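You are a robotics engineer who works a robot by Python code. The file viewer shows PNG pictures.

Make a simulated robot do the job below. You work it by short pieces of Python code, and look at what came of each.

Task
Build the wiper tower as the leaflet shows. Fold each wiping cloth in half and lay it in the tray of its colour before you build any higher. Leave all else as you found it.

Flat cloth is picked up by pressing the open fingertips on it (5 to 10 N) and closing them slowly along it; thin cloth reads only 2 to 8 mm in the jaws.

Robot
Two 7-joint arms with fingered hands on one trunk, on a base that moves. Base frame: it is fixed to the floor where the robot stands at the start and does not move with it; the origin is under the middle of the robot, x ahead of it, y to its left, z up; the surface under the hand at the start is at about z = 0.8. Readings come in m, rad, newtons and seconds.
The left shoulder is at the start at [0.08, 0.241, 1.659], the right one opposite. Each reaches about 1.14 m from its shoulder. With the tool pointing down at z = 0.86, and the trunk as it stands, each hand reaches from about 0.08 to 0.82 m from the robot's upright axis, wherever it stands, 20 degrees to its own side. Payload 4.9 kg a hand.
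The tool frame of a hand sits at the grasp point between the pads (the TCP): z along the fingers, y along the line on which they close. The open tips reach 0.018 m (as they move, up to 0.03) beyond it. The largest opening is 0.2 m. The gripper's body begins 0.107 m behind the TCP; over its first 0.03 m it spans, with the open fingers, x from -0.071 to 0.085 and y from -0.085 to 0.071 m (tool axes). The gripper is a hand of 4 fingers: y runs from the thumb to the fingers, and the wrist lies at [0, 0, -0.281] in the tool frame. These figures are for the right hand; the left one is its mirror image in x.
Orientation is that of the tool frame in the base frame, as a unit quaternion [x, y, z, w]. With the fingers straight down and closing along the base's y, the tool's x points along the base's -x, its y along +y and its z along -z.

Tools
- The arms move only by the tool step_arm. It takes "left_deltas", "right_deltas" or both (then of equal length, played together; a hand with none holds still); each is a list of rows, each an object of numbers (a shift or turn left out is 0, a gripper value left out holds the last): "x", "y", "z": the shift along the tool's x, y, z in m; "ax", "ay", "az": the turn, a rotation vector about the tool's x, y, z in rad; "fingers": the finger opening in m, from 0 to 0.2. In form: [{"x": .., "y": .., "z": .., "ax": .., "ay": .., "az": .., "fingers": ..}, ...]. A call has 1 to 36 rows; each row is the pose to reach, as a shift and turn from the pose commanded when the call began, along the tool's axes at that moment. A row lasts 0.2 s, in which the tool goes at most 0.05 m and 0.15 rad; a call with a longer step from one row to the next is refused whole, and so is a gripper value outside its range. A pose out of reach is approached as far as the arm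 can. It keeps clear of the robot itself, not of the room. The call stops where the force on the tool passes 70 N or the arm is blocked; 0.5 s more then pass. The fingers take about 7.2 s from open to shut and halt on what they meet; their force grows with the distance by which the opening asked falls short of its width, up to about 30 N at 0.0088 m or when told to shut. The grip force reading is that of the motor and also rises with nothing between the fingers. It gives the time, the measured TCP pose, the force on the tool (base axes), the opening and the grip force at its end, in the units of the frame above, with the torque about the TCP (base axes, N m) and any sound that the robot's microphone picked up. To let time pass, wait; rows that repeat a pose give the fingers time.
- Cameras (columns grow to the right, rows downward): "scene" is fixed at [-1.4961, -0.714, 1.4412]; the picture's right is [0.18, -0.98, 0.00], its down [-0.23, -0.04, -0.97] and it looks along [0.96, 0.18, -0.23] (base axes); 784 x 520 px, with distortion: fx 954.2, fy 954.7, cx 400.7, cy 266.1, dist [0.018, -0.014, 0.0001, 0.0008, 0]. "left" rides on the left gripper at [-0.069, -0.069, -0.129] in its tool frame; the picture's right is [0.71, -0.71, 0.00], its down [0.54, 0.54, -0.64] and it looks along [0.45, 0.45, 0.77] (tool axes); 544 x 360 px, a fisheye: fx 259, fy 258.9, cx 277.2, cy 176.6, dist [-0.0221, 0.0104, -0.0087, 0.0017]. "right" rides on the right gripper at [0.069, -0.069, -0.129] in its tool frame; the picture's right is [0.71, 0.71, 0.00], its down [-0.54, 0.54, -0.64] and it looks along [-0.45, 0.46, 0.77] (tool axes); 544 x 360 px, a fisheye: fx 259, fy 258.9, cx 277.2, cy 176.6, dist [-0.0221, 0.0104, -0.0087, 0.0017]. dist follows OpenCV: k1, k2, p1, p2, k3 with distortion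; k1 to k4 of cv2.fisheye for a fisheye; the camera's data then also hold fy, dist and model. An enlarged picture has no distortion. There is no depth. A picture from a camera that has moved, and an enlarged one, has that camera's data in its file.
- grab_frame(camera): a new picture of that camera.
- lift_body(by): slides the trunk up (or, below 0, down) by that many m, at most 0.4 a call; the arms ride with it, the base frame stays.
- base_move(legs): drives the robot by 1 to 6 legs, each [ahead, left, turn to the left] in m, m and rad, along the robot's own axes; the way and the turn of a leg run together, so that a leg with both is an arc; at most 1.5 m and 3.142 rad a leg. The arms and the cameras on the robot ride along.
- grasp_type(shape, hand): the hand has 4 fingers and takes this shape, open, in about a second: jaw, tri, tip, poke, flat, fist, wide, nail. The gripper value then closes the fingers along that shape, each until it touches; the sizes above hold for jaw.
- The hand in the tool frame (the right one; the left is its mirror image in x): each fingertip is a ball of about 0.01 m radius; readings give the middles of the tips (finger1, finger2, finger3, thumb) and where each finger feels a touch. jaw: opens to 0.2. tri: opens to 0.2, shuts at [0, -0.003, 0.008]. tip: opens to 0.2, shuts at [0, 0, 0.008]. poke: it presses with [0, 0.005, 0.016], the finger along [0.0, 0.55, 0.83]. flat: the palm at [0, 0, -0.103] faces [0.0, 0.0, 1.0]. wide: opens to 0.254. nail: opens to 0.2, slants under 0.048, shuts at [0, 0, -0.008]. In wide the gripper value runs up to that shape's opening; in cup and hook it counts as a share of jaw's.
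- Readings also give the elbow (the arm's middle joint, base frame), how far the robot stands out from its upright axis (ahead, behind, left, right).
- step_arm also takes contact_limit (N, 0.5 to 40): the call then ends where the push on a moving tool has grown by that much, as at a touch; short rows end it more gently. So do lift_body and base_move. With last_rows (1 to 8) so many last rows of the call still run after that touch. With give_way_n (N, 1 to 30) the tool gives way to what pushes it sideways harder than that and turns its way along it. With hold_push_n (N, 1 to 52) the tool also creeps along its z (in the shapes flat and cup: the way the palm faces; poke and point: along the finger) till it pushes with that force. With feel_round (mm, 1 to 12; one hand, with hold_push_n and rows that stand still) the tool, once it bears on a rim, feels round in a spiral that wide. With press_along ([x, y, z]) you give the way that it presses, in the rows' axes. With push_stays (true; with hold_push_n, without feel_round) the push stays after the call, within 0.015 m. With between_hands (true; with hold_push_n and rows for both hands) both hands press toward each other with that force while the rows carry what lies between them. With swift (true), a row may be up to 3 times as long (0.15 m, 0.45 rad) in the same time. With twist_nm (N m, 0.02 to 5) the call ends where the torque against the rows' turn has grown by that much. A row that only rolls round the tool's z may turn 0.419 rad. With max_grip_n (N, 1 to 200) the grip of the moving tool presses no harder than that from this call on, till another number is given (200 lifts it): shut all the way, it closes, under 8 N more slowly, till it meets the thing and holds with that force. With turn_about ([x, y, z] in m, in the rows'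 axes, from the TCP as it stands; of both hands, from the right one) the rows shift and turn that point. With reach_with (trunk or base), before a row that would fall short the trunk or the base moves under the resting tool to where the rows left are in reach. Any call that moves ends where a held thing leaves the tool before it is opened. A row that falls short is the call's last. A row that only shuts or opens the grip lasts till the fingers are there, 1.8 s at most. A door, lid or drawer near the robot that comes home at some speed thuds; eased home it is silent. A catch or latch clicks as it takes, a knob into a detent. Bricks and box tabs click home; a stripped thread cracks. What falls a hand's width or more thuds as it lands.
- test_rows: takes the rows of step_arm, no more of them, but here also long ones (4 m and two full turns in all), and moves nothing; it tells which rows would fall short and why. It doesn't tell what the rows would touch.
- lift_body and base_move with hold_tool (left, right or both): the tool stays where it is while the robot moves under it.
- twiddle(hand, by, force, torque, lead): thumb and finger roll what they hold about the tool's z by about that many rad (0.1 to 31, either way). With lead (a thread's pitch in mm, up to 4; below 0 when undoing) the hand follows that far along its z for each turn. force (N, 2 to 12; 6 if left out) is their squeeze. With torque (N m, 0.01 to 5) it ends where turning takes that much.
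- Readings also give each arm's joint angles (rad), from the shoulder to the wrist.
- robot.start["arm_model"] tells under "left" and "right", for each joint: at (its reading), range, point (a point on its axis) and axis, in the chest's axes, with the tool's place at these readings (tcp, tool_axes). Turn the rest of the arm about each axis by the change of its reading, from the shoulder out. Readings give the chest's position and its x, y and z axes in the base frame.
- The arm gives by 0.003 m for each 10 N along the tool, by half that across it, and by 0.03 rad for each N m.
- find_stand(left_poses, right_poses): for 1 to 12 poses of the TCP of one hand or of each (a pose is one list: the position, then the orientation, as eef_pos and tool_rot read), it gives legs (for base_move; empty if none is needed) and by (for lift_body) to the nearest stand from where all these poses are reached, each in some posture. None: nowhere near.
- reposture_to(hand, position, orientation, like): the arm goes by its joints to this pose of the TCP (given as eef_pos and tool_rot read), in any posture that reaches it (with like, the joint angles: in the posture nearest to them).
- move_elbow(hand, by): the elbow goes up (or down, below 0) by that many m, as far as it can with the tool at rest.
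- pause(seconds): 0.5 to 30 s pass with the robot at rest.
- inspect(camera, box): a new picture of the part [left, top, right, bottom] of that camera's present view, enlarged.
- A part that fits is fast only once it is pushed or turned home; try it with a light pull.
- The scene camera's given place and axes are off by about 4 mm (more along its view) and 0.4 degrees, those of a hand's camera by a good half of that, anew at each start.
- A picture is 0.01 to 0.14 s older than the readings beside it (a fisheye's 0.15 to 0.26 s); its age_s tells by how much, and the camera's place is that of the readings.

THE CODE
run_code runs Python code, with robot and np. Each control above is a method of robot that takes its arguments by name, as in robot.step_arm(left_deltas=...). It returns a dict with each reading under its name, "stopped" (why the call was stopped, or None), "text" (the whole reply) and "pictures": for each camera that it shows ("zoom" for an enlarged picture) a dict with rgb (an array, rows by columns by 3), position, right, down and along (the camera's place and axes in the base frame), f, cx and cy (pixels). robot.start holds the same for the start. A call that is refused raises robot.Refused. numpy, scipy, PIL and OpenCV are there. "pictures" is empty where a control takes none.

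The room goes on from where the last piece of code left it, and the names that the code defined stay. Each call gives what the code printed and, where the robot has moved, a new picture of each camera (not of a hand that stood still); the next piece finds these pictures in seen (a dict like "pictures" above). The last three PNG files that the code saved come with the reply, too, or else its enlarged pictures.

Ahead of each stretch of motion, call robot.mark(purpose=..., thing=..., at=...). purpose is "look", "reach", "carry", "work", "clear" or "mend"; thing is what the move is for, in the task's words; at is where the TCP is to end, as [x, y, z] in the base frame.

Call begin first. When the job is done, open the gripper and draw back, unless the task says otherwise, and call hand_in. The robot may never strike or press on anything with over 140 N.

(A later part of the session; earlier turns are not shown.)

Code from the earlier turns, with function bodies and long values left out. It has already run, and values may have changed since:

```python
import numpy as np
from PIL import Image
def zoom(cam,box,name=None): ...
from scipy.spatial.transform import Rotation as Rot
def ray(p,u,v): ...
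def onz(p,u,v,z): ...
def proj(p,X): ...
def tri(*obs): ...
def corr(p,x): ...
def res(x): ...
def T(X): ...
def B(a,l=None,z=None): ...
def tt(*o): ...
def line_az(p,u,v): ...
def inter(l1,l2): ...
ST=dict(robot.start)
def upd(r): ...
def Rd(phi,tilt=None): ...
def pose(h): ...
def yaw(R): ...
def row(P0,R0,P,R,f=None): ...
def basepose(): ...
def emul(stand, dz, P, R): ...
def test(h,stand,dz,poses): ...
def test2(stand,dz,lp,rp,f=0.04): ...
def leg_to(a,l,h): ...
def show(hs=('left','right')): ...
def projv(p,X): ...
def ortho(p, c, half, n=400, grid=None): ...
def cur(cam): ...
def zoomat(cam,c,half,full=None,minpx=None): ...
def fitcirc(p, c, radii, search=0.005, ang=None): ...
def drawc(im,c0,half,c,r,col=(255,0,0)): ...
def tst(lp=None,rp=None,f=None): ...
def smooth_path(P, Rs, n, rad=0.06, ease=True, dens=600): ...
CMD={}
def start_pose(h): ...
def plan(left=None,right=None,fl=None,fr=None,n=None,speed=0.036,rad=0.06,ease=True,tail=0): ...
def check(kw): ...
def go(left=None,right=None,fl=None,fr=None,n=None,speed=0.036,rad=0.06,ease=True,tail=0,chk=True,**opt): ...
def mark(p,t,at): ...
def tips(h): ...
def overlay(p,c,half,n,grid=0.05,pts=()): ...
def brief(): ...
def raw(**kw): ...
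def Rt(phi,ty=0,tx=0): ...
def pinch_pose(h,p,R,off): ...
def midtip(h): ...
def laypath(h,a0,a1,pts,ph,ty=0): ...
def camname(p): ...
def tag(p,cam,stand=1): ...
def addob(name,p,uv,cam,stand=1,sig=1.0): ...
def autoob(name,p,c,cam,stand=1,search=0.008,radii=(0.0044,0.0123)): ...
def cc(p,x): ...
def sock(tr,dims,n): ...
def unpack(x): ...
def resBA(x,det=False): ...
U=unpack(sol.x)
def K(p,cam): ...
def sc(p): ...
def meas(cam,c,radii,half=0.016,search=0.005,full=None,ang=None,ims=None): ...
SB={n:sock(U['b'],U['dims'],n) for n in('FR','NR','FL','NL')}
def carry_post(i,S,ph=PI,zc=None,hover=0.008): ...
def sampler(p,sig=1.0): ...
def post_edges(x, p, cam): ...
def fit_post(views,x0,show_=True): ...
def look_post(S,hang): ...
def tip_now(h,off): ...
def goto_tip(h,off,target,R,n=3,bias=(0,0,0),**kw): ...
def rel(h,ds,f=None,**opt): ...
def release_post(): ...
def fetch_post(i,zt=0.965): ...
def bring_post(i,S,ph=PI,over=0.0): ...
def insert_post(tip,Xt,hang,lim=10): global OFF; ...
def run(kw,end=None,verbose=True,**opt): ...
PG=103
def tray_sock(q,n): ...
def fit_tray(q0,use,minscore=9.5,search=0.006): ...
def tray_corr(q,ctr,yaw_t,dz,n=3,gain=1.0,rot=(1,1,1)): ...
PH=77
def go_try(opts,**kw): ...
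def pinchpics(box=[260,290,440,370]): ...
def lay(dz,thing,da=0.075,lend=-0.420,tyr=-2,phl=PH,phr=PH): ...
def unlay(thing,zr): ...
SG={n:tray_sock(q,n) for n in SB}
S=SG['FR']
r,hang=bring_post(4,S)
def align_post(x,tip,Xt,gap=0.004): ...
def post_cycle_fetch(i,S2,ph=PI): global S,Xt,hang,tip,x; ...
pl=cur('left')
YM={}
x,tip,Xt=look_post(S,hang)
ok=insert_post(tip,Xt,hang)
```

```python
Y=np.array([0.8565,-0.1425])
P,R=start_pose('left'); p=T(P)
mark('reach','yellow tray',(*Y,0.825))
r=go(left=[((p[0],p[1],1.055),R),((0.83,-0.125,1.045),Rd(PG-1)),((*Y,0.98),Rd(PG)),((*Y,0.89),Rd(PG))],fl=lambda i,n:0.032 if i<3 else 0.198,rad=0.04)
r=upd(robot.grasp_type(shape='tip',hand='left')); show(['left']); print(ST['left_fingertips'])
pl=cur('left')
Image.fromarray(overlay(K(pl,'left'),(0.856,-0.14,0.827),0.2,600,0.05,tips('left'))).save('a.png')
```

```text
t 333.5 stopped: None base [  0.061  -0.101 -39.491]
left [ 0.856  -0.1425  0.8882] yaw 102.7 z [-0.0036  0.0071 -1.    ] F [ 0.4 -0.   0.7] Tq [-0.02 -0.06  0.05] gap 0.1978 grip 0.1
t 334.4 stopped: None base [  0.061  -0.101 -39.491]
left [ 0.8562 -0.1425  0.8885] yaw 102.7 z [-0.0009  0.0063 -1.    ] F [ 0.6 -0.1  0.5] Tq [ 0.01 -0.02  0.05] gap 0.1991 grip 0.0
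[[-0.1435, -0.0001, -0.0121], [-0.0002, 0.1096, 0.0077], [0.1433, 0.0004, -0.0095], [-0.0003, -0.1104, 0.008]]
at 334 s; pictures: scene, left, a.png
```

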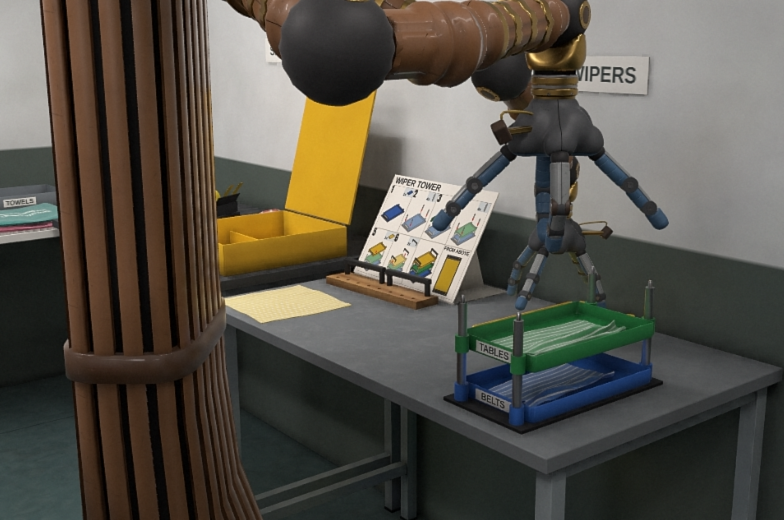

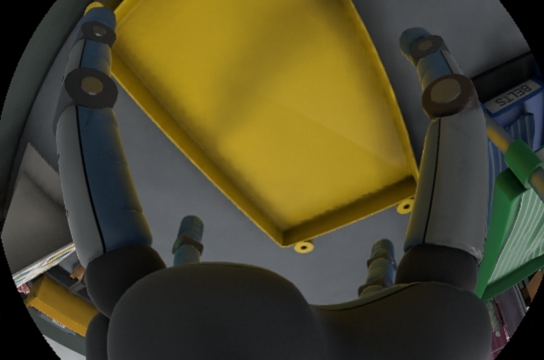

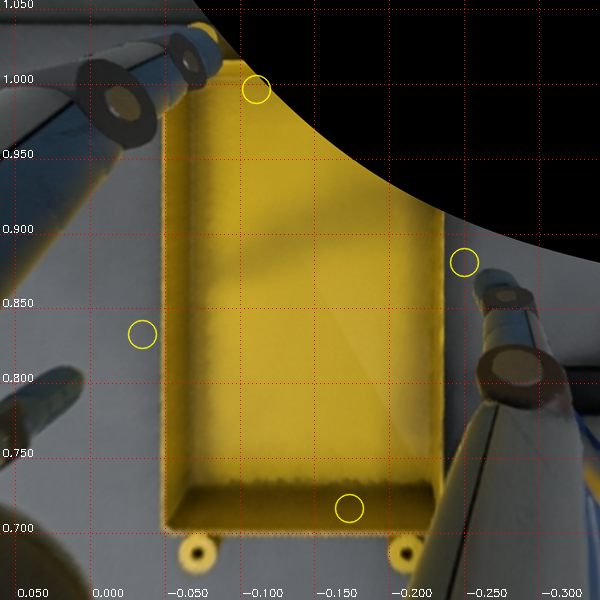

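```python
SHOWTOUCH=True
z0=T(pose('left')[0])[2]
r=rel('left',[(0,0,-0.016),(0,0,-0.032),(0,0,-0.04)])
D=T(pose('left')[0])[2]-0.8255
r=rel('left',[(0,0,-z) for z in np.linspace(0.006,D,4)],contact_limit=6)
if r['stopped'] is None:
    mark('work','yellow tray',(*Y,0.825))
    r=run(dict(left_deltas=[dict(fingers=0.168)]*3),dict(left=CMD['left']))
    PY0=T(pose('left')[0])
    if ST['left_grasp_force']>20:
        mark('carry','yellow tray',(0.6017,-0.384,1.013))
        r=rel('left',[(-0.001,0,0.004),(-0.003,0,0.012),(-0.006,0,0.024),(-0.01,0.001,0.038),(-0.013,0.002,0.048)])
print(ST['left_fingertips'])
```

```text
t 335.5 stopped: None base [  0.061  -0.101 -39.491]
left [ 0.8558 -0.1435  0.8485] yaw 102.7 z [-0.0027  0.0054 -1.    ] F [0.4 0.1 1.4] Tq [-0.14  0.07  0.14] gap 0.1991 grip 0.0
t 336.9 stopped: None base [  0.061  -0.101 -39.491]
left [ 0.8564 -0.143   0.8253] yaw 102.7 z [-0.0009  0.0063 -1.    ] F [-0.3  0.5  0.5] Tq [-0.21 -0.05  0.09] gap 0.1991 grip 0.1
left_touch: [-, [0.0019, 0.098, 0.0038], -, [-0.0008, -0.0975, 0.0019]]
t 338.4 stopped: None base [  0.061  -0.101 -39.491]
left [ 0.8563 -0.1428  0.8255] yaw 102.7 z [-0.0009  0.0063 -1.    ] F [0.1 2.  0.6] Tq [-0.11  0.1   0.02] gap 0.1892 grip 29.8
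left_touch: [-, [0.0021, 0.0963, 0.005], -, [-0.0008, -0.0978, 0.0023]]
t 339.9 stopped: None base [  0.061  -0.101 -39.491]
left [ 0.8427 -0.141   0.8737] yaw 102.7 z [-0.      0.0045 -1.    ] F [ 0.4  0.  -3.1] Tq [-0.01  0.    0.17] gap 0.1902 grip 30.0
[[-0.1164, 0.0, 0.0062], [0.0005, 0.1036, 0.0079], [0.1191, -0.0001, 0.0052], [-0.0004, -0.1037, 0.0077]]
at 340 s; pictures: scene, left
```

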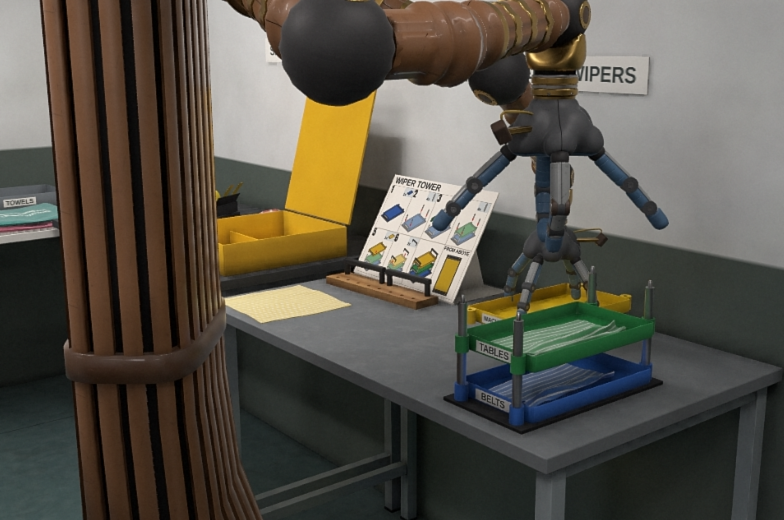

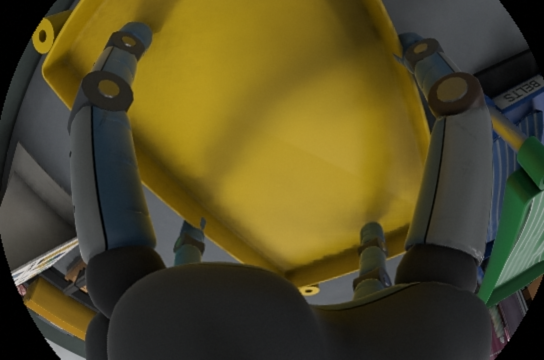

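```python
import time
SHOWTOUCH=False
r=go(left=[((0.78,-0.128,1.058),Rd(PG)),((0.63,-0.34,1.06),Rd(PG)),((0.6015,-0.3838,1.054),Rd(PG)),((0.6015,-0.3838,1.0335),Rd(PG))],speed=0.024,rad=0.04)
time.sleep(0.6)
q0=np.array([0.6017,-0.384,0.827+T(pose('left')[0])[2]-PY0[2],0,0,0])
USE=[('scene','NL'),('scene','NR'),('scene','FR'),('left','FL'),('left','NL'),('right','NL'),('right','NR'),('right','FR')]
q=fit_tray(q0,USE)
def pin_err(q,SS):
    for n in SS: print(n,tray_sock(q,n)+Rot.from_rotvec(q[3:]).apply([0,0,-0.03])-(SS[n]+[0,0,0.0738]))
pin_err(q,SG)
zA=zoom('scene',[440,270,545,360],'b.png'); zB=zoom('scene',[565,240,670,325],'c.png')
for n,p in dict(NL=zA,NR=zA,FR=zB).items(): print(n,projv(sc(p),B(SG[n]+[0,0,0.06])))
```

```text
t 345.1 stopped: None base [  0.061  -0.101 -39.491]
left [ 0.6012 -0.3839  1.0323] yaw 102.8 z [-0.0045 -0.     -1.    ] F [-0.6 -0.8 -2.1] Tq [-0.05 -0.22  0.25] gap 0.1896 grip 29.7
resid [0.3 0.7 0.2 0.6 0.1 1.8] [('scene', 'NL'), ('scene', 'NR'), ('scene', 'FR'), ('left', 'FL'), ('left', 'NL'), ('right', 'NR')]
tray [ 0.6024 -0.3834  1.0335] rot deg [-0.4   0.29  0.35]
FR [0.001  0.0016 0.0042]
NR [ 0.001  -0.0011  0.006 ]
FL [-0.0001  0.0016  0.0032]
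NL [-0.0001 -0.0011  0.005 ]
NL [216.9396 188.0037]
NR [544.2487 291.2044]
FR [590.9252 287.9563]
at 345 s; pictures: scene, left, a.png, b.png, c.png
```

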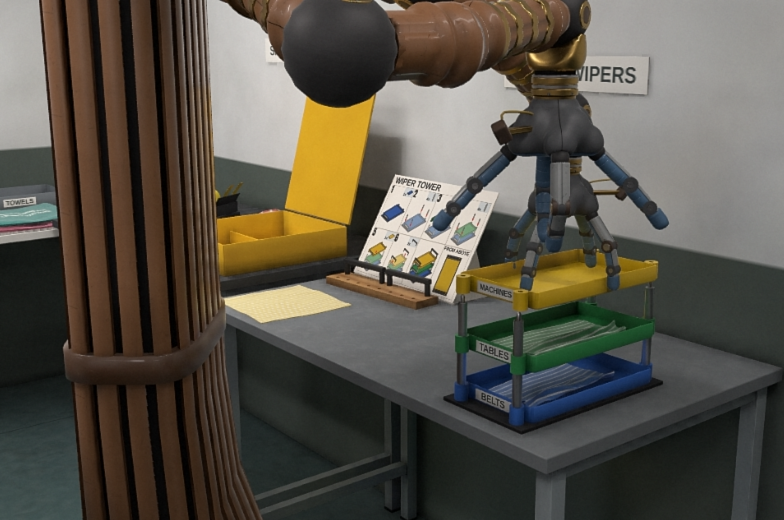

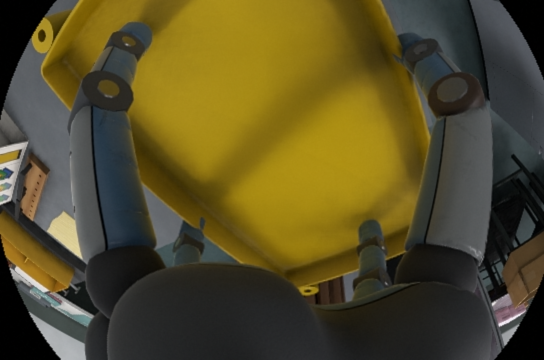

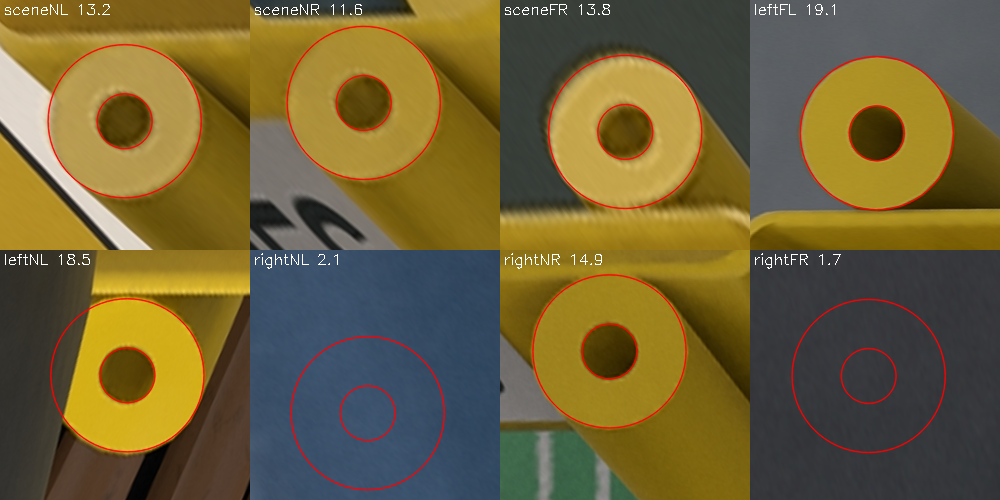

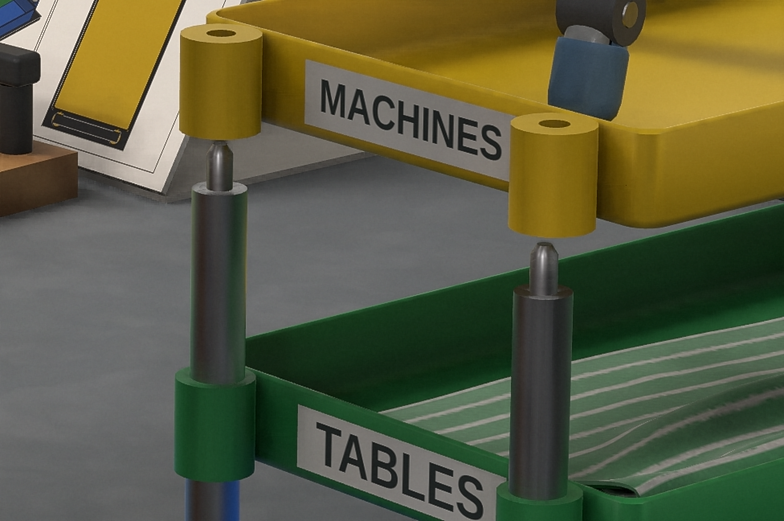

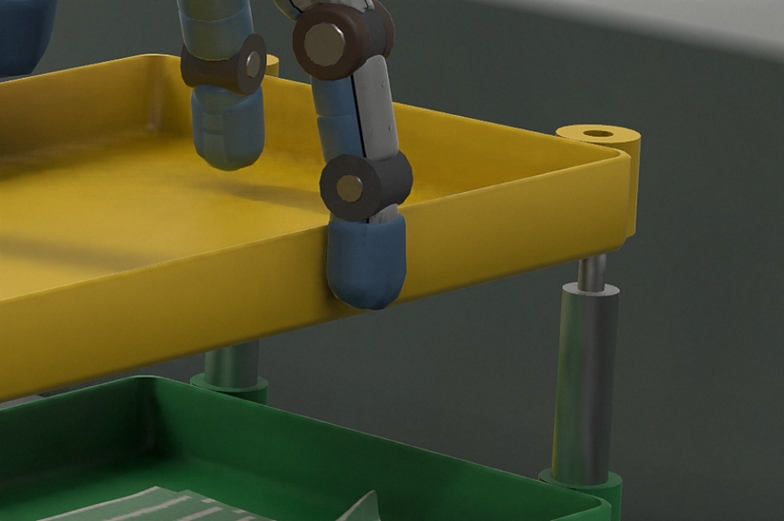

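```python
r=tray_corr(q,(0.6017,-0.3839),-0.0015,-0.002,gain=0.75)
time.sleep(0.6)
USE=[('scene','NL'),('scene','NR'),('scene','FR'),('left','FL'),('left','NL'),('right','NR')]
q=fit_tray(np.array([0.6017,-0.3839,q[2]-0.002,0,0,0]),USE,search=0.004); pin_err(q,SG)
E=np.array([tray_sock(q,n)+Rot.from_rotvec(q[3:]).apply([0,0,-0.03])-(SG[n]+[0,0,0.0738]) for n in SG]); m=E.mean(0); print(m,np.abs(E-m)[:,:2].max())
if np.abs(E-m)[:,:2].max()<0.0012:
    mark('work','yellow tray',(0.6015,-0.3838,1.013))
    z0=T(pose('left')[0])[2]
    r=rel('left',[(-m[0],-m[1],-z) for z in np.linspace(0.001,m[2]+0.0138+0.003,7)],contact_limit=10)
    print('went down',z0-T(pose('left')[0])[2]); time.sleep(0.6)
    q=fit_tray(np.array([0.6017,-0.3839,1.0152,0,0,0]),USE,search=0.004)
    for n in SG: print(n,tray_sock(q,n)-SG[n])
zoom('scene',[440,240,670,400],'b.png')
```

```text
t 346.1 stopped: None base [  0.061  -0.101 -39.491]
left [ 0.6005 -0.3843  1.0304] yaw 102.8 z [ 0.0008  0.0072 -1.    ] F [ 0.3 -0.2 -2.1] Tq [-0.17  0.15  0.26] gap 0.1896 grip 29.7
resid [0.6 0.6 0.5 1.1 0.2 0.5] [('scene', 'NL'), ('scene', 'NR'), ('scene', 'FR'), ('left', 'FL'), ('left', 'NL'), ('right', 'NR')]
tray [ 0.6018 -0.3835  1.0315] rot deg [0.05 0.1  0.53]
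FR [0.0007 0.0024 0.0022]
NR [ 0.0008 -0.0015  0.0029]
FL [-0.0008  0.0024  0.0023]
NL [-0.0008 -0.0015  0.003 ]
[-0.      0.0005  0.0026] 0.0019215396727046419
at 346 s; pictures: scene, a.png, b.png
```

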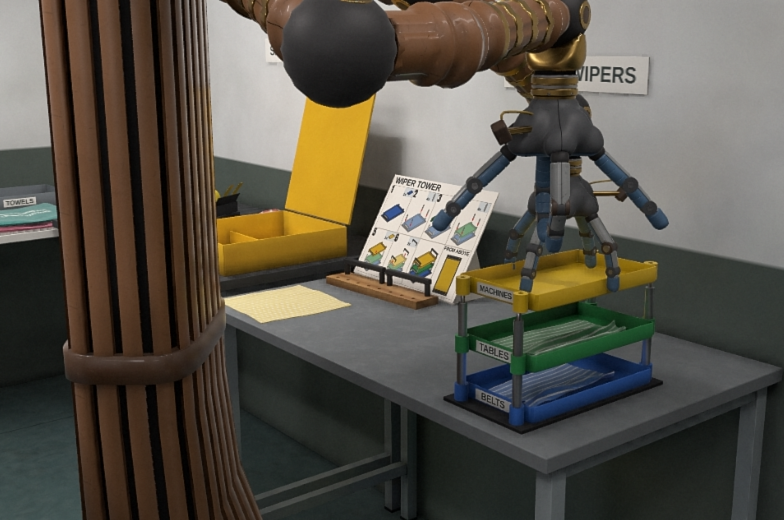

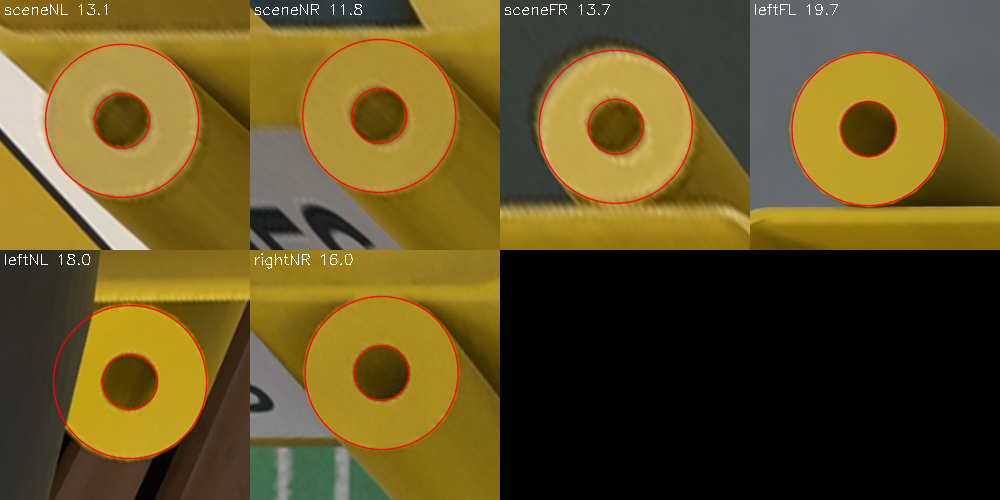

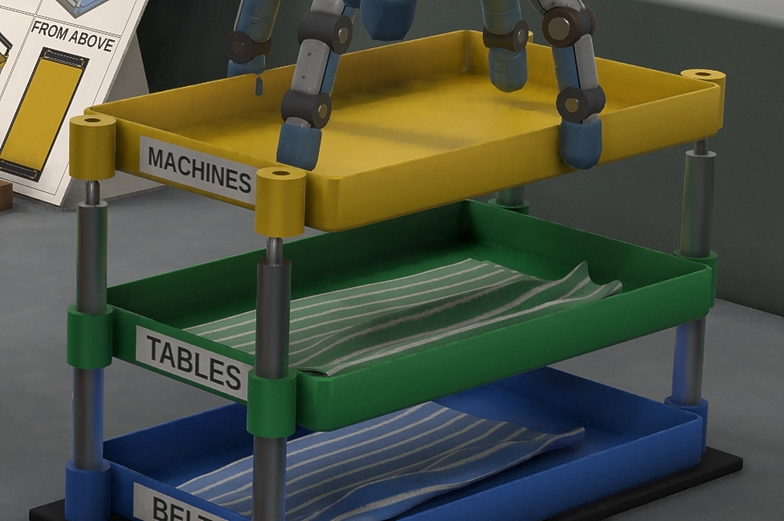

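```python
r=tray_corr(q,(0.6017,-0.3839),-0.0015,0.0,gain=0.9,rot=(0,0,1),n=2)
time.sleep(0.6)
q=fit_tray(np.array([0.6017,-0.3839,q[2],0,0,0]),USE,search=0.004); pin_err(q,SG)
E=np.array([tray_sock(q,n)+Rot.from_rotvec(q[3:]).apply([0,0,-0.03])-(SG[n]+[0,0,0.0738]) for n in SG]); m=E.mean(0); print(m,np.abs(E-m)[:,:2].max())
if np.abs(E-m)[:,:2].max()<0.0013:
    mark('work','yellow tray',(0.6015,-0.3838,1.013))
    z0=T(pose('left')[0])[2]
    r=rel('left',[(-m[0],-m[1],-z) for z in np.linspace(0.001,m[2]+0.0138+0.003,7)],contact_limit=10)
    print('went down',z0-T(pose('left')[0])[2]); time.sleep(0.6)
    q=fit_tray(np.array([0.6017,-0.3839,1.0152,0,0,0]),USE,search=0.004)
    for n in SG: print(n,tray_sock(q,n)-SG[n])
zoom('scene',[440,240,670,400],'b.png')
```

```text
t 346.8 stopped: None base [  0.061  -0.101 -39.491]
left [ 0.6004 -0.385   1.0303] yaw 102.2 z [ 0.0018  0.0098 -1.    ] F [-0.4 -0.3 -2.1] Tq [-0.06 -0.08  0.23] gap 0.1898 grip 29.6
resid [0.1 0.4 0.3 0.7 0.4 0.5] [('scene', 'NL'), ('scene', 'NR'), ('scene', 'FR'), ('left', 'FL'), ('left', 'NL'), ('right', 'NR')]
tray [ 0.6009 -0.3849  1.0317] rot deg [ 0.19 -0.05 -0.11]
FR [-0.0009 -0.0009  0.0027]
NR [-0.0009 -0.0009  0.0024]
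FL [-0.0009 -0.0009  0.0031]
NL [-0.0009 -0.0009  0.0028]
[-0.0009 -0.0009  0.0028] 5.755314013589086e-06
t 348.6 stopped: None base [  0.061  -0.101 -39.491]
left [ 0.6013 -0.3843  1.0132] yaw 102.2 z [ 0.0018  0.0054 -1.    ] F [-1.7 -0.2  5.9] Tq [-0.03 -0.4   0.15] gap 0.1898 grip 29.6
went down 0.017099999999999893
resid [0.3 0.4 0.2 0.6 0.4 0.6] [('scene', 'NL'), ('scene', 'NR'), ('scene', 'FR'), ('left', 'FL'), ('left', 'NL'), ('right', 'NR')]
tray [ 0.6021 -0.3839  1.0149] rot deg [-0.04 -0.   -0.18]
FR [ 0.0003 -0.0003  0.0898]
NR [0.0003 0.0002 0.0898]
FL [ 0.0005 -0.0003  0.0897]
NL [0.0005 0.0002 0.0897]
at 349 s; pictures: scene, left, a.png, b.png
```

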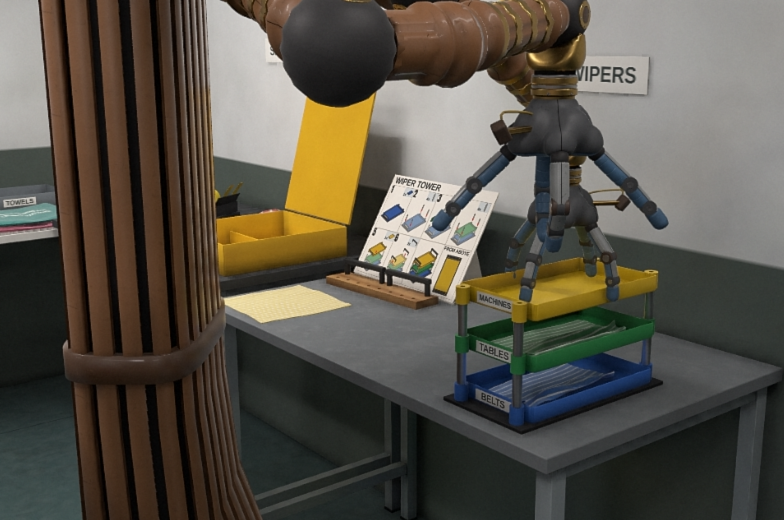

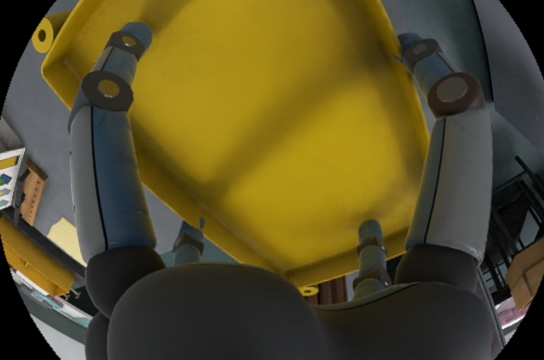

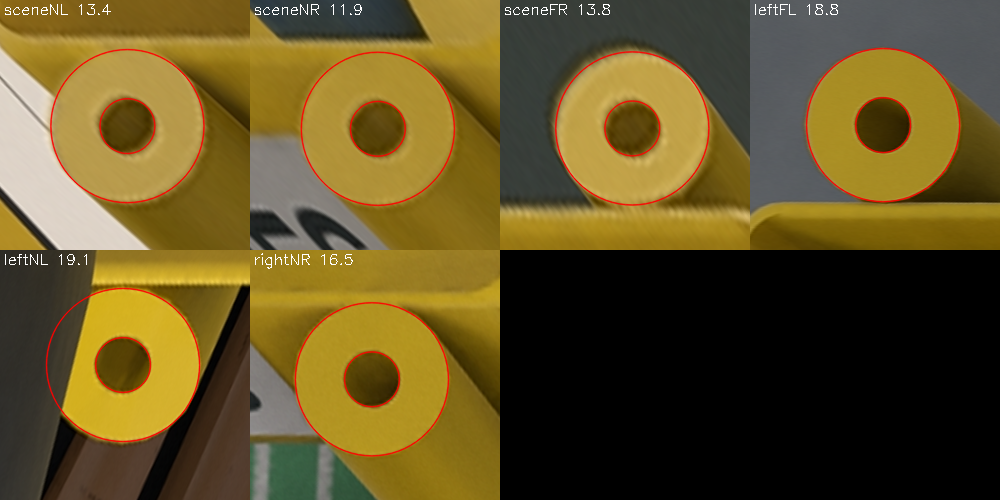

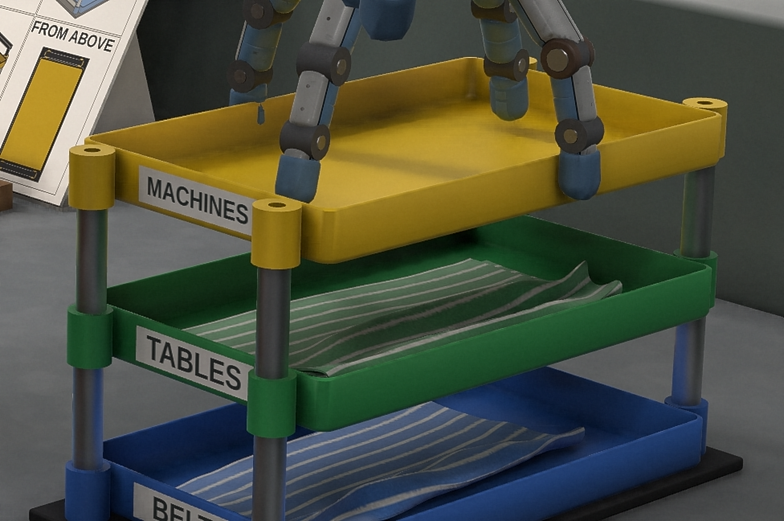

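```python
SY={n:tray_sock(q,n) for n in SB}
P0,R0=start_pose('left'); P0=P0.copy(); P0[2]=pose('left')[0][2]+0.0005; p=T(P0)
mark('clear','yellow tray',p+[0,0,0.06])
Pc,Rc=start_pose('left')
r=run(dict(left_deltas=[row(Pc,Rc,P0,R0,0.2)]*2),dict(left=(P0,R0)))
mark('reach','yellow wiping cloth',(0.527,0.395,0.82))
r=go(left=[(p+[0,0,0.06],R0),((0.58,-0.15,1.07),Rd(98)),((0.53,0.36,0.90),Rd(90)),((0.527,0.395,0.87),Rd(90)),((0.527,0.395,0.84),Rd(90))],fl=lambda i,n:0.2 if i<3 else 0.058,rad=0.04,n=30)
time.sleep(0.5)
zl_=zoom('left',[150,0,430,270])
Image.fromarray(overlay(K(zl_,'left'),(0.53,0.45,0.80),0.16,540,0.05,tips('left'))).save('a.png')
```

```text
t 349.5 stopped: None base [  0.061  -0.101 -39.491]
left [ 0.6014 -0.3845  1.0125] yaw 102.2 z [ 0.0018  0.0098 -1.    ] F [-0.7 -0.9  0.8] Tq [ 0.08 -0.22  0.1 ] gap 0.1986 grip 0.0
t 355.8 stopped: None base [  0.061  -0.101 -39.491]
left [0.527  0.3949 0.839 ] yaw 89.8 z [-0.0075 -0.0028 -1.    ] F [-0.3  0.2 -0.1] Tq [-0.16 -0.12  0.15] gap 0.0593 grip 0.0
at 356 s; pictures: scene, left, a.png
```

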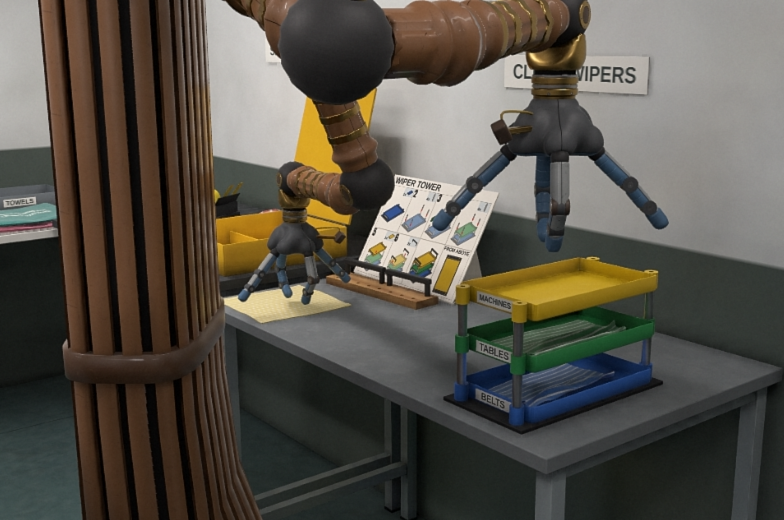

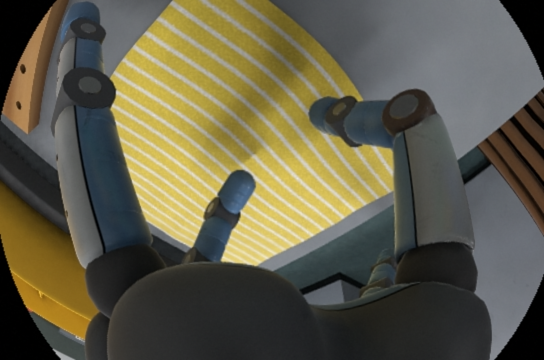

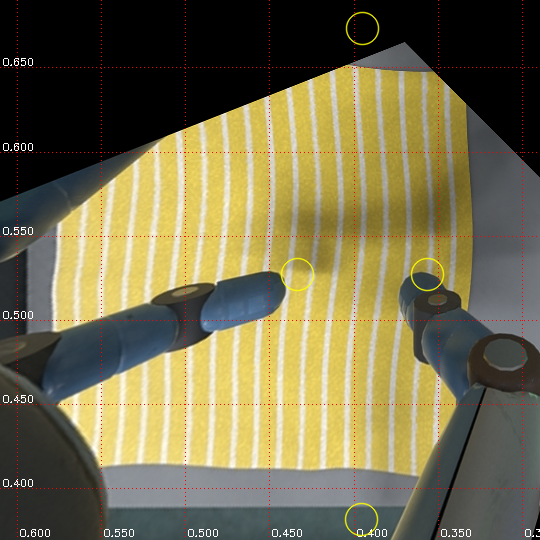

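```python
r=go(left=[((0.527,0.393,0.822),Rd(90))],n=3,verbose=False)
r=raw(left_deltas=[dict(fingers=0.059)]*3,hold_push_n=5)
mark('work','yellow wiping cloth',(0.533,-0.147,0.82))
P0,R0=pose('left'); p=T(P0)
path,_=smooth_path([P0,B(p+[0.006,-0.54,0])],[R0,R0],26)
rows=[row(P0,R0,X,R) for X,R in path]
print(check(dict(left_deltas=rows)))
r=raw(left_deltas=rows,hold_push_n=5); show(['left'])
```

```text
t 357.7 None []
   l z 0.8193 Fz 2.9 gap 0.061 grip 0.1 [-0.0004, 0.0383, 0.0076] [-0.0001, -0.0386, 0.0072] spare -0.1459
   r z 1.1891 Fz 0.3 gap 0.0435 grip 0.1 [-0.0003, 0.0311, 0.0082] [-0.0001, -0.0304, 0.0078] spare 0.146
every row is in reach
t 363.4 None []
   l z 0.8175 Fz 0.7 gap 0.0574 grip 5.5 [0.0001, 0.0288, 0.0037] [-0.0004, -0.0348, 0.0049] spare -0.1397
   r z 1.1887 Fz 0.1 gap 0.0435 grip 0.1 [-0.0003, 0.0311, 0.0082] [-0.0001, -0.0304, 0.0078] spare 0.146
t 363.4 stopped: None base [  0.061  -0.101 -39.491]
left [ 0.5338 -0.1476  0.8175] yaw 89.8 z [-0.0051  0.0023 -1.    ] F [-0.2  0.6  0.7] Tq [-0.18 -0.08  0.12] gap 0.0574 grip 5.5
at 363 s; pictures: scene, left
```

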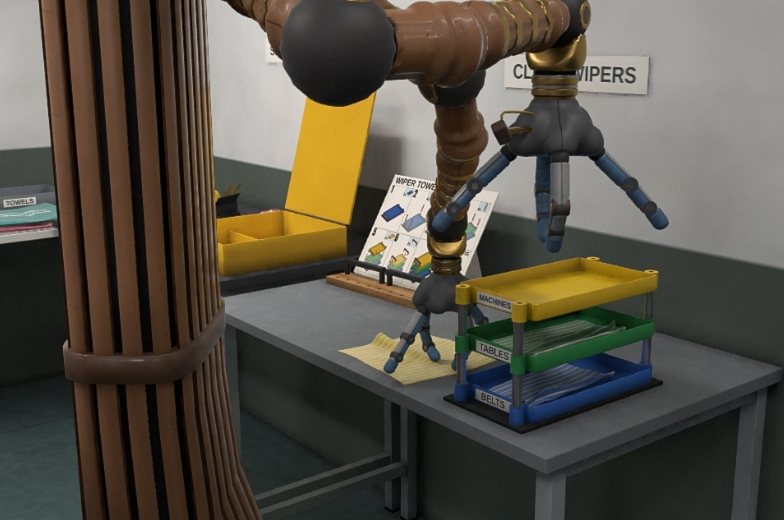

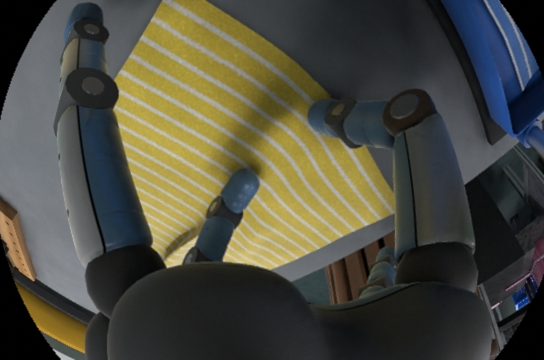

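```python
zs_=zoom('scene',[325,310,480,400],'b.png')
pl=cur('left'); pr=cur('right')
Image.fromarray(np.hstack([overlay(K(pl,'left'),(0.53,-0.07,0.80),0.19,500,0.05,tips('left')),overlay(K(zs_,'scene'),(0.53,-0.07,0.80),0.19,500,0.05)])).save('a.png')
```

```text
at 364 s; pictures: b.png, a.png
```

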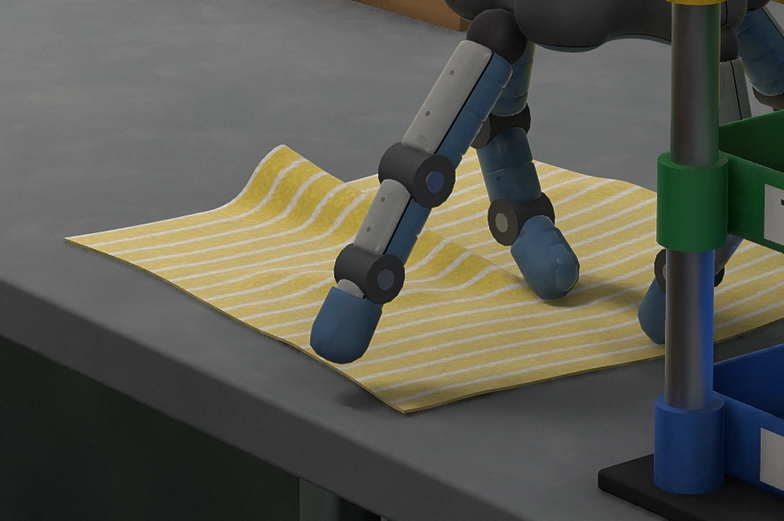

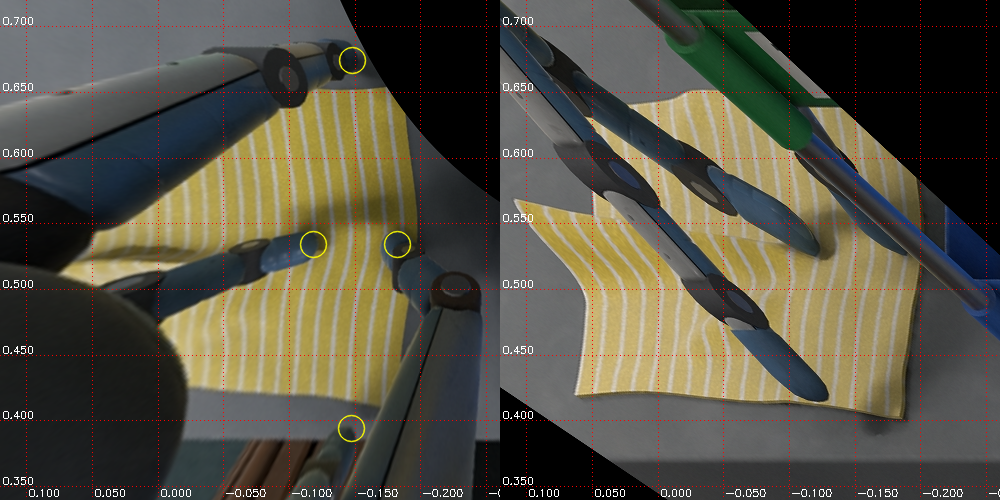

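```python
mark('reach','yellow wiping cloth',(0.63,-0.07,0.82))
p=T(pose('left')[0]); opts=[]
for w in [((0.32,-0.36,1.11),(0.385,-0.16,0.99)),((0.34,-0.36,1.11),(0.39,-0.18,0.97)),((0.36,-0.38,1.11),(0.40,-0.15,0.98))]:
    opts.append(dict(left=[(p+[0,0,0.045],Rd(90)),((0.65,-0.07,0.885),Rd(PH)),((0.63,-0.07,0.845),Rd(PH))],right=[(w[0],Rd(64)),(w[1],Rt(PH,-6)),((0.432,-0.066,0.89),Rt(PH,-8)),((0.436,-0.066,0.845),Rt(PH,-8))],fl=0.064,fr=0.06,n=26))
r=go_try(opts)
time.sleep(0.5)
zl_=zoom('left',[150,0,430,270]); zr_=zoom('right',[130,10,430,280])
Image.fromarray(np.hstack([overlay(K(zl_,'left'),(0.6,-0.07,0.80),0.14,540,0.05,tips('left')),overlay(K(zr_,'right'),(0.46,-0.07,0.80),0.14,540,0.05,tips('right'))])).save('a.png')
```

```text
x right hand would fall short: row 19, 20 (row 19: the arm would meet the other arm; short by 0.032 m and 0.017 rad; another posture of the arm reaches the last pose; with reach_with the robot looks for
x right hand would fall short: row 20, 21 (row 20: the arm would meet the other arm; short by 0.032 m and 0.0 rad; another posture of the arm reaches the last pose; with reach_with the robot looks for a
x right hand would fall short: row 19, 20, 21 (row 19: the arm would meet the other arm; short by 0.031 m and 0.035 rad; another posture of the arm reaches the last pose; with reach_with the robot looks
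at 364 s; pictures: scene, left, a.png
```

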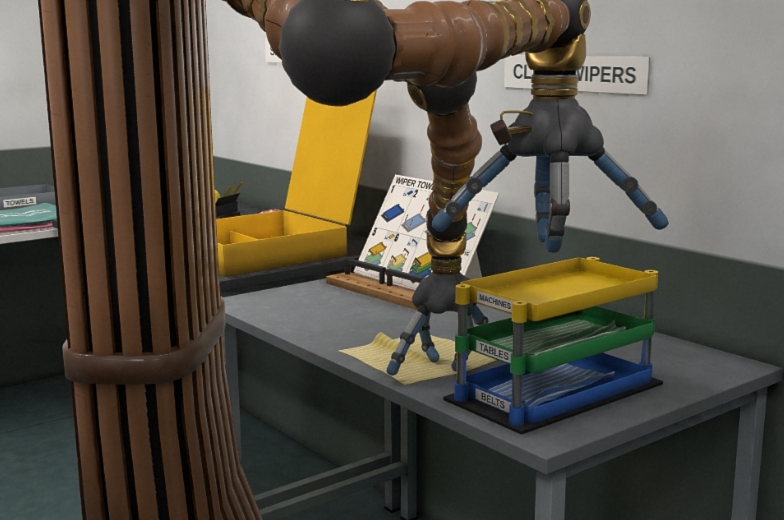

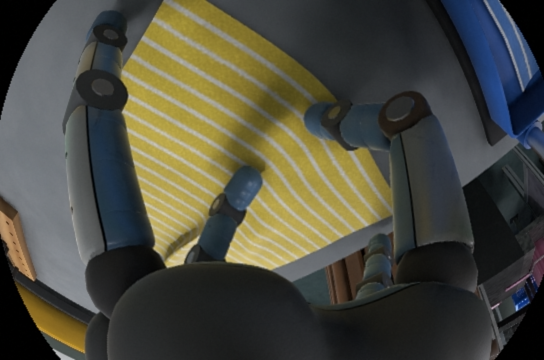

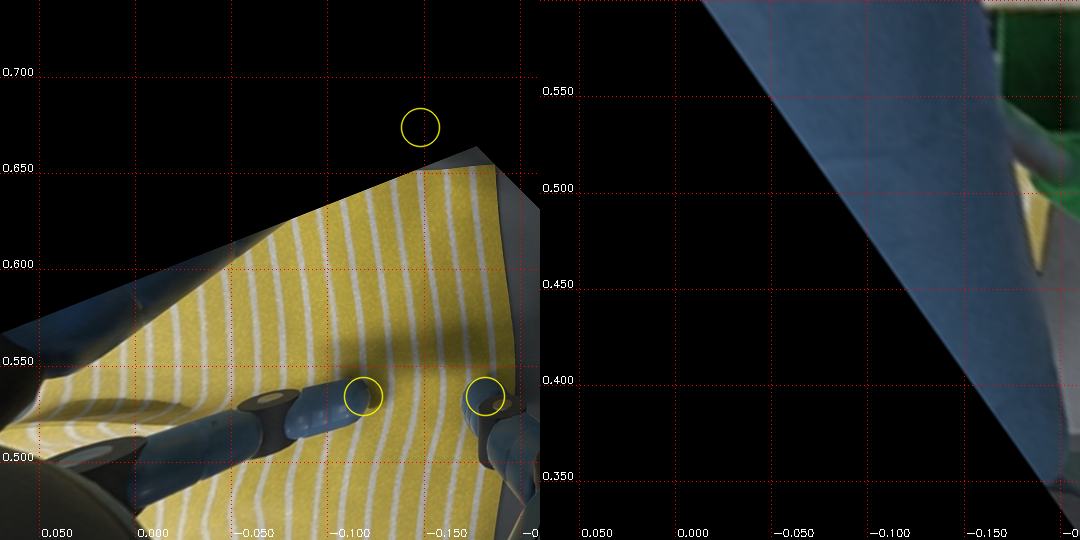

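```python
def plan2(lw,rw,fl,fr,nl,n):
    k1,e1=plan(left=lw,fl=fl,n=nl,tail=n-nl); k2,e2=plan(right=rw,fr=fr,n=n)
    return {**k1,**k2},{**e1,**e2}
done=False
for w in [((0.32,-0.36,1.10),(0.385,-0.18,0.93),(0.428,-0.075,0.865)),((0.30,-0.34,1.09),(0.37,-0.17,0.91),(0.425,-0.075,0.86)),((0.32,-0.36,1.10),(0.385,-0.16,0.97),(0.42,-0.066,0.89))]:
    k,e=plan2([(p+[0,0,0.04],Rd(90)),((0.635,-0.07,0.87),Rd(PH)),((0.633,-0.07,0.845),Rd(PH))],[(w[0],Rd(64)),(w[1],Rt(PH,-7)),(w[2],Rt(PH,-8)),((0.434,-0.066,0.845),Rt(PH,-8))],0.064,0.06,11,26)
    c=check(k); print(c[:160])
    if 'short' not in c: r=run(k,e); done=True; break
if done:
    time.sleep(0.5)
    zl_=zoom('left',[150,0,430,270]); zr_=zoom('right',[130,10,430,280])
    Image.fromarray(np.hstack([overlay(K(zl_,'left'),(0.6,-0.07,0.80),0.14,540,0.05,tips('left')),overlay(K(zr_,'right'),(0.46,-0.07,0.80),0.14,540,0.05,tips('right'))])).save('a.png')
```

```text
right hand would fall short: row 12, 13, 14, 15, 16, 17, 18, 19, 20, 21, 22, 23, 24, 25, 26 (row 12: the arm would meet the other arm; short by 0.018 m and 0.01
right hand would fall short: row 12, 13, 14, 15, 16, 17, 18, 19, 20, 21, 22, 23, 24, 25, 26 (row 12: the arm would meet the other arm; short by 0.019 m and 0.01
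right hand would fall short: row 12, 13, 14, 15, 16, 17, 18, 19, 20, 21, 22, 23, 24, 25, 26 (row 12: the arm would meet the other arm; short by 0.024 m and 0.01
at 364 s; pictures: scene
```

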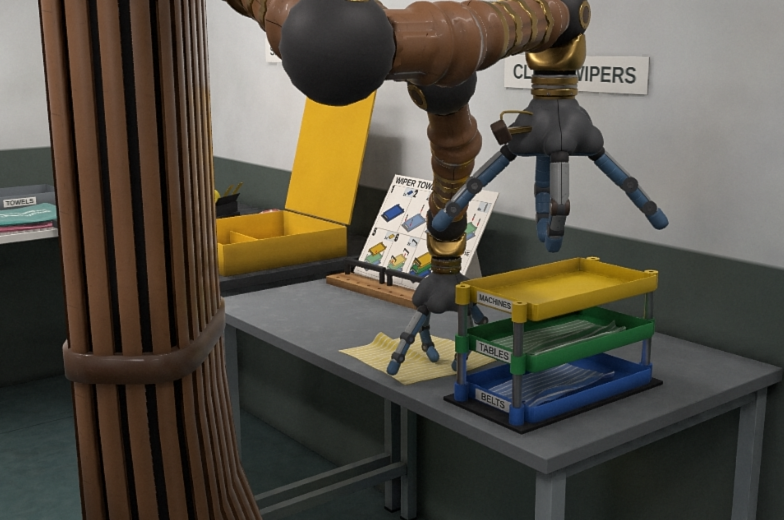

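```python
print('elbows',T(ST['left_elbow']),T(ST['right_elbow']),ST['left_joint angles'],ST['right_joint angles'])
lw=[(p+[0,0,0.04],Rd(90)),((0.635,-0.07,0.87),Rd(PH)),((0.633,-0.07,0.845),Rd(PH))]
k1,e1=plan(left=lw,fl=0.064,n=11); print(robot.test_rows(**k1)['text'])
rw=[((0.32,-0.36,1.10),Rd(64)),((0.385,-0.18,0.93),Rt(PH,-7)),((0.428,-0.075,0.865),Rt(PH,-8)),((0.434,-0.066,0.845),Rt(PH,-8))]
k2,e2=plan(right=rw,fr=0.06,n=26); print(check(k2))
for nl in (14,18,22,26):
    k,e=plan2(lw,rw,0.064,0.06,nl,26); print(nl,check(k)[:400])
```

```text
elbows [ 0.3411 -0.3686  1.39  ] [-0.1366 -0.7504  1.437 ] [-0.775, 1.216, 2.58, 1.888, -0.716, -0.873, 0.616] [1.229, 1.26, -1.674, 2.246, 1.26, -1.682, -0.586]
every row is in reach
left fingertips at the last pose, as now bent (base frame): [[0.51, -0.576, 0.848], [0.457, -0.449, 0.839], [0.353, -0.361, 0.847], [0.403, -0.489, 0.838]]
right hand would fall short: row 9, 10, 11, 12, 13, 14, 15, 16, 17, 18, 19, 20, 21, 22, 23, 24, 25, 26 (row 9: the arm would meet the other arm; short by 0.032 m and 0.017 rad; another posture of the arm reaches the last pose; with reach_with the robot looks for a place from which the rows are in reach)
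14 right hand would fall short: row 16, 17, 18, 19, 20, 21, 22, 23, 24, 25, 26 (row 16: the arm would meet the other arm; short by 0.014 m and 0.017 rad; another posture of the arm reaches the last pose; with reach_with the robot looks for a place from which the rows are in reach)
18 right hand would fall short: row 19, 20, 21, 22, 23, 24, 25, 26 (row 19: the arm would meet the other arm; short by 0.018 m and 0.017 rad; another posture of the arm reaches the last pose; with reach_with the robot looks for a place from which the rows are in reach)
22 right hand would fall short: row 22, 23 (row 22: the arm would meet the other arm; short by 0.032 m and 0.0 rad; another posture of the arm reaches the last pose; with reach_with the robot looks for a place from which the rows are in reach)
26 right hand would fall short: row 21, 22 (row 21: the arm would meet the other arm; short by 0.029 m and 0.0 rad; another posture of the arm reaches the last pose; with reach_with the robot looks for a place from which the rows are in reach)
at 364 s; pictures: scene
```

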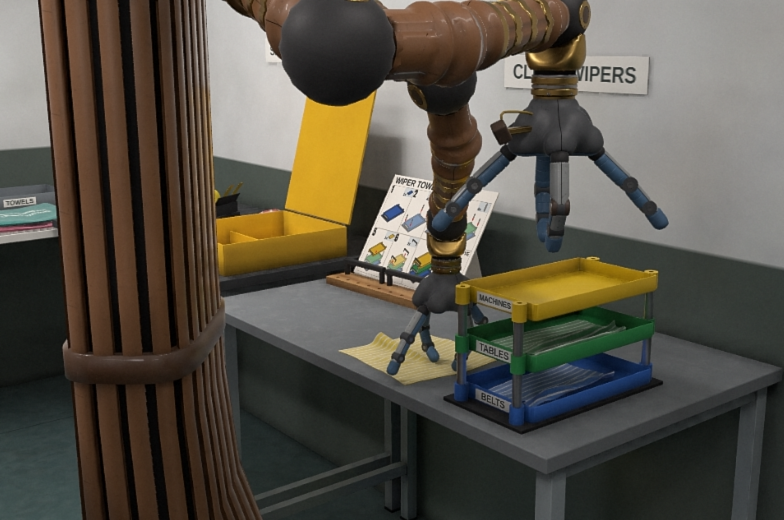

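```python
def hand_pts(h):
    sx=1 if h=='right' else -1; pts=[]
    for s in(-1,1):
        for t in np.linspace(0,1,5):
            pts.append(((s*(0.055+0.091*t),0,-0.107+0.094*t),0.016)); 
        pts+=[((0,s*0.04,0.008),0.012),((0,s*0.055,-0.02),0.016),((0,s*0.068,-0.055),0.018)]
    pts+=[((0,0,-0.14),0.085),((sx*0.069,-0.069,-0.129),0.025),((0,0,-0.281),0.06)]
    return pts
def tower_clear(h,path):
    lo=np.array([0.415,-0.48,0.79]); hi=np.array([0.79,-0.288,1.017]); m=9
    for X,R in path:
        for v,r_ in hand_pts(h):
            y=T(X+R@np.array(v)); m=min(m,np.linalg.norm(np.maximum(0,np.maximum(lo-y,y-hi)))-r_)
    return m
rng=np.random.default_rng(1); good=[]; t0=time.time()
for it in range(400):
    w0=(rng.uniform(0.24,0.42),rng.uniform(-0.5,-0.3),rng.uniform(0.98,1.1)); w1=(rng.uniform(0.34,0.44),rng.uniform(-0.25,-0.14),rng.uniform(0.9,1.03))
    rw=[(w0,Rt(rng.uniform(45,70),rng.uniform(-15,0))),(w1,Rt(rng.uniform(62,77),rng.uniform(-15,-5))),((0.43,-0.075,0.875),Rt(PH,-8)),((0.434,-0.066,0.845),Rt(PH,-8))]
    P0,R0=start_pose('right'); path,Ln=smooth_path([P0]+[B(*a) for a,b in rw],[R0]+[b for a,b in rw],26)
    cl=tower_clear('right',path)
    if cl<0.03: continue
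    lw=[(p+[0,0,0.04],Rd(90)),((rng.uniform(0.64,0.68),rng.uniform(-0.07,-0.02),rng.uniform(0.87,0.92)),Rd(PH)),((0.633,-0.07,0.845),Rd(PH))]
    k,e=plan2(lw,rw,0.064,0.06,26,26); c=check(k)
    if 'short' not in c: good.append((Ln,cl,lw,rw,k,e)); print('ok',round(Ln,3),round(cl,3),np.round(w0,2),np.round(w1,2),np.round(lw[1][0],2))
    if len(good)>=4 or time.time()-t0>100: break
print(it,len(good))
```

```text
ok 0.748 0.036 [ 0.29 -0.4   1.09] [ 0.38 -0.18  1.02] [ 0.67 -0.02  0.89]
399 1
at 364 s; pictures: scene
```

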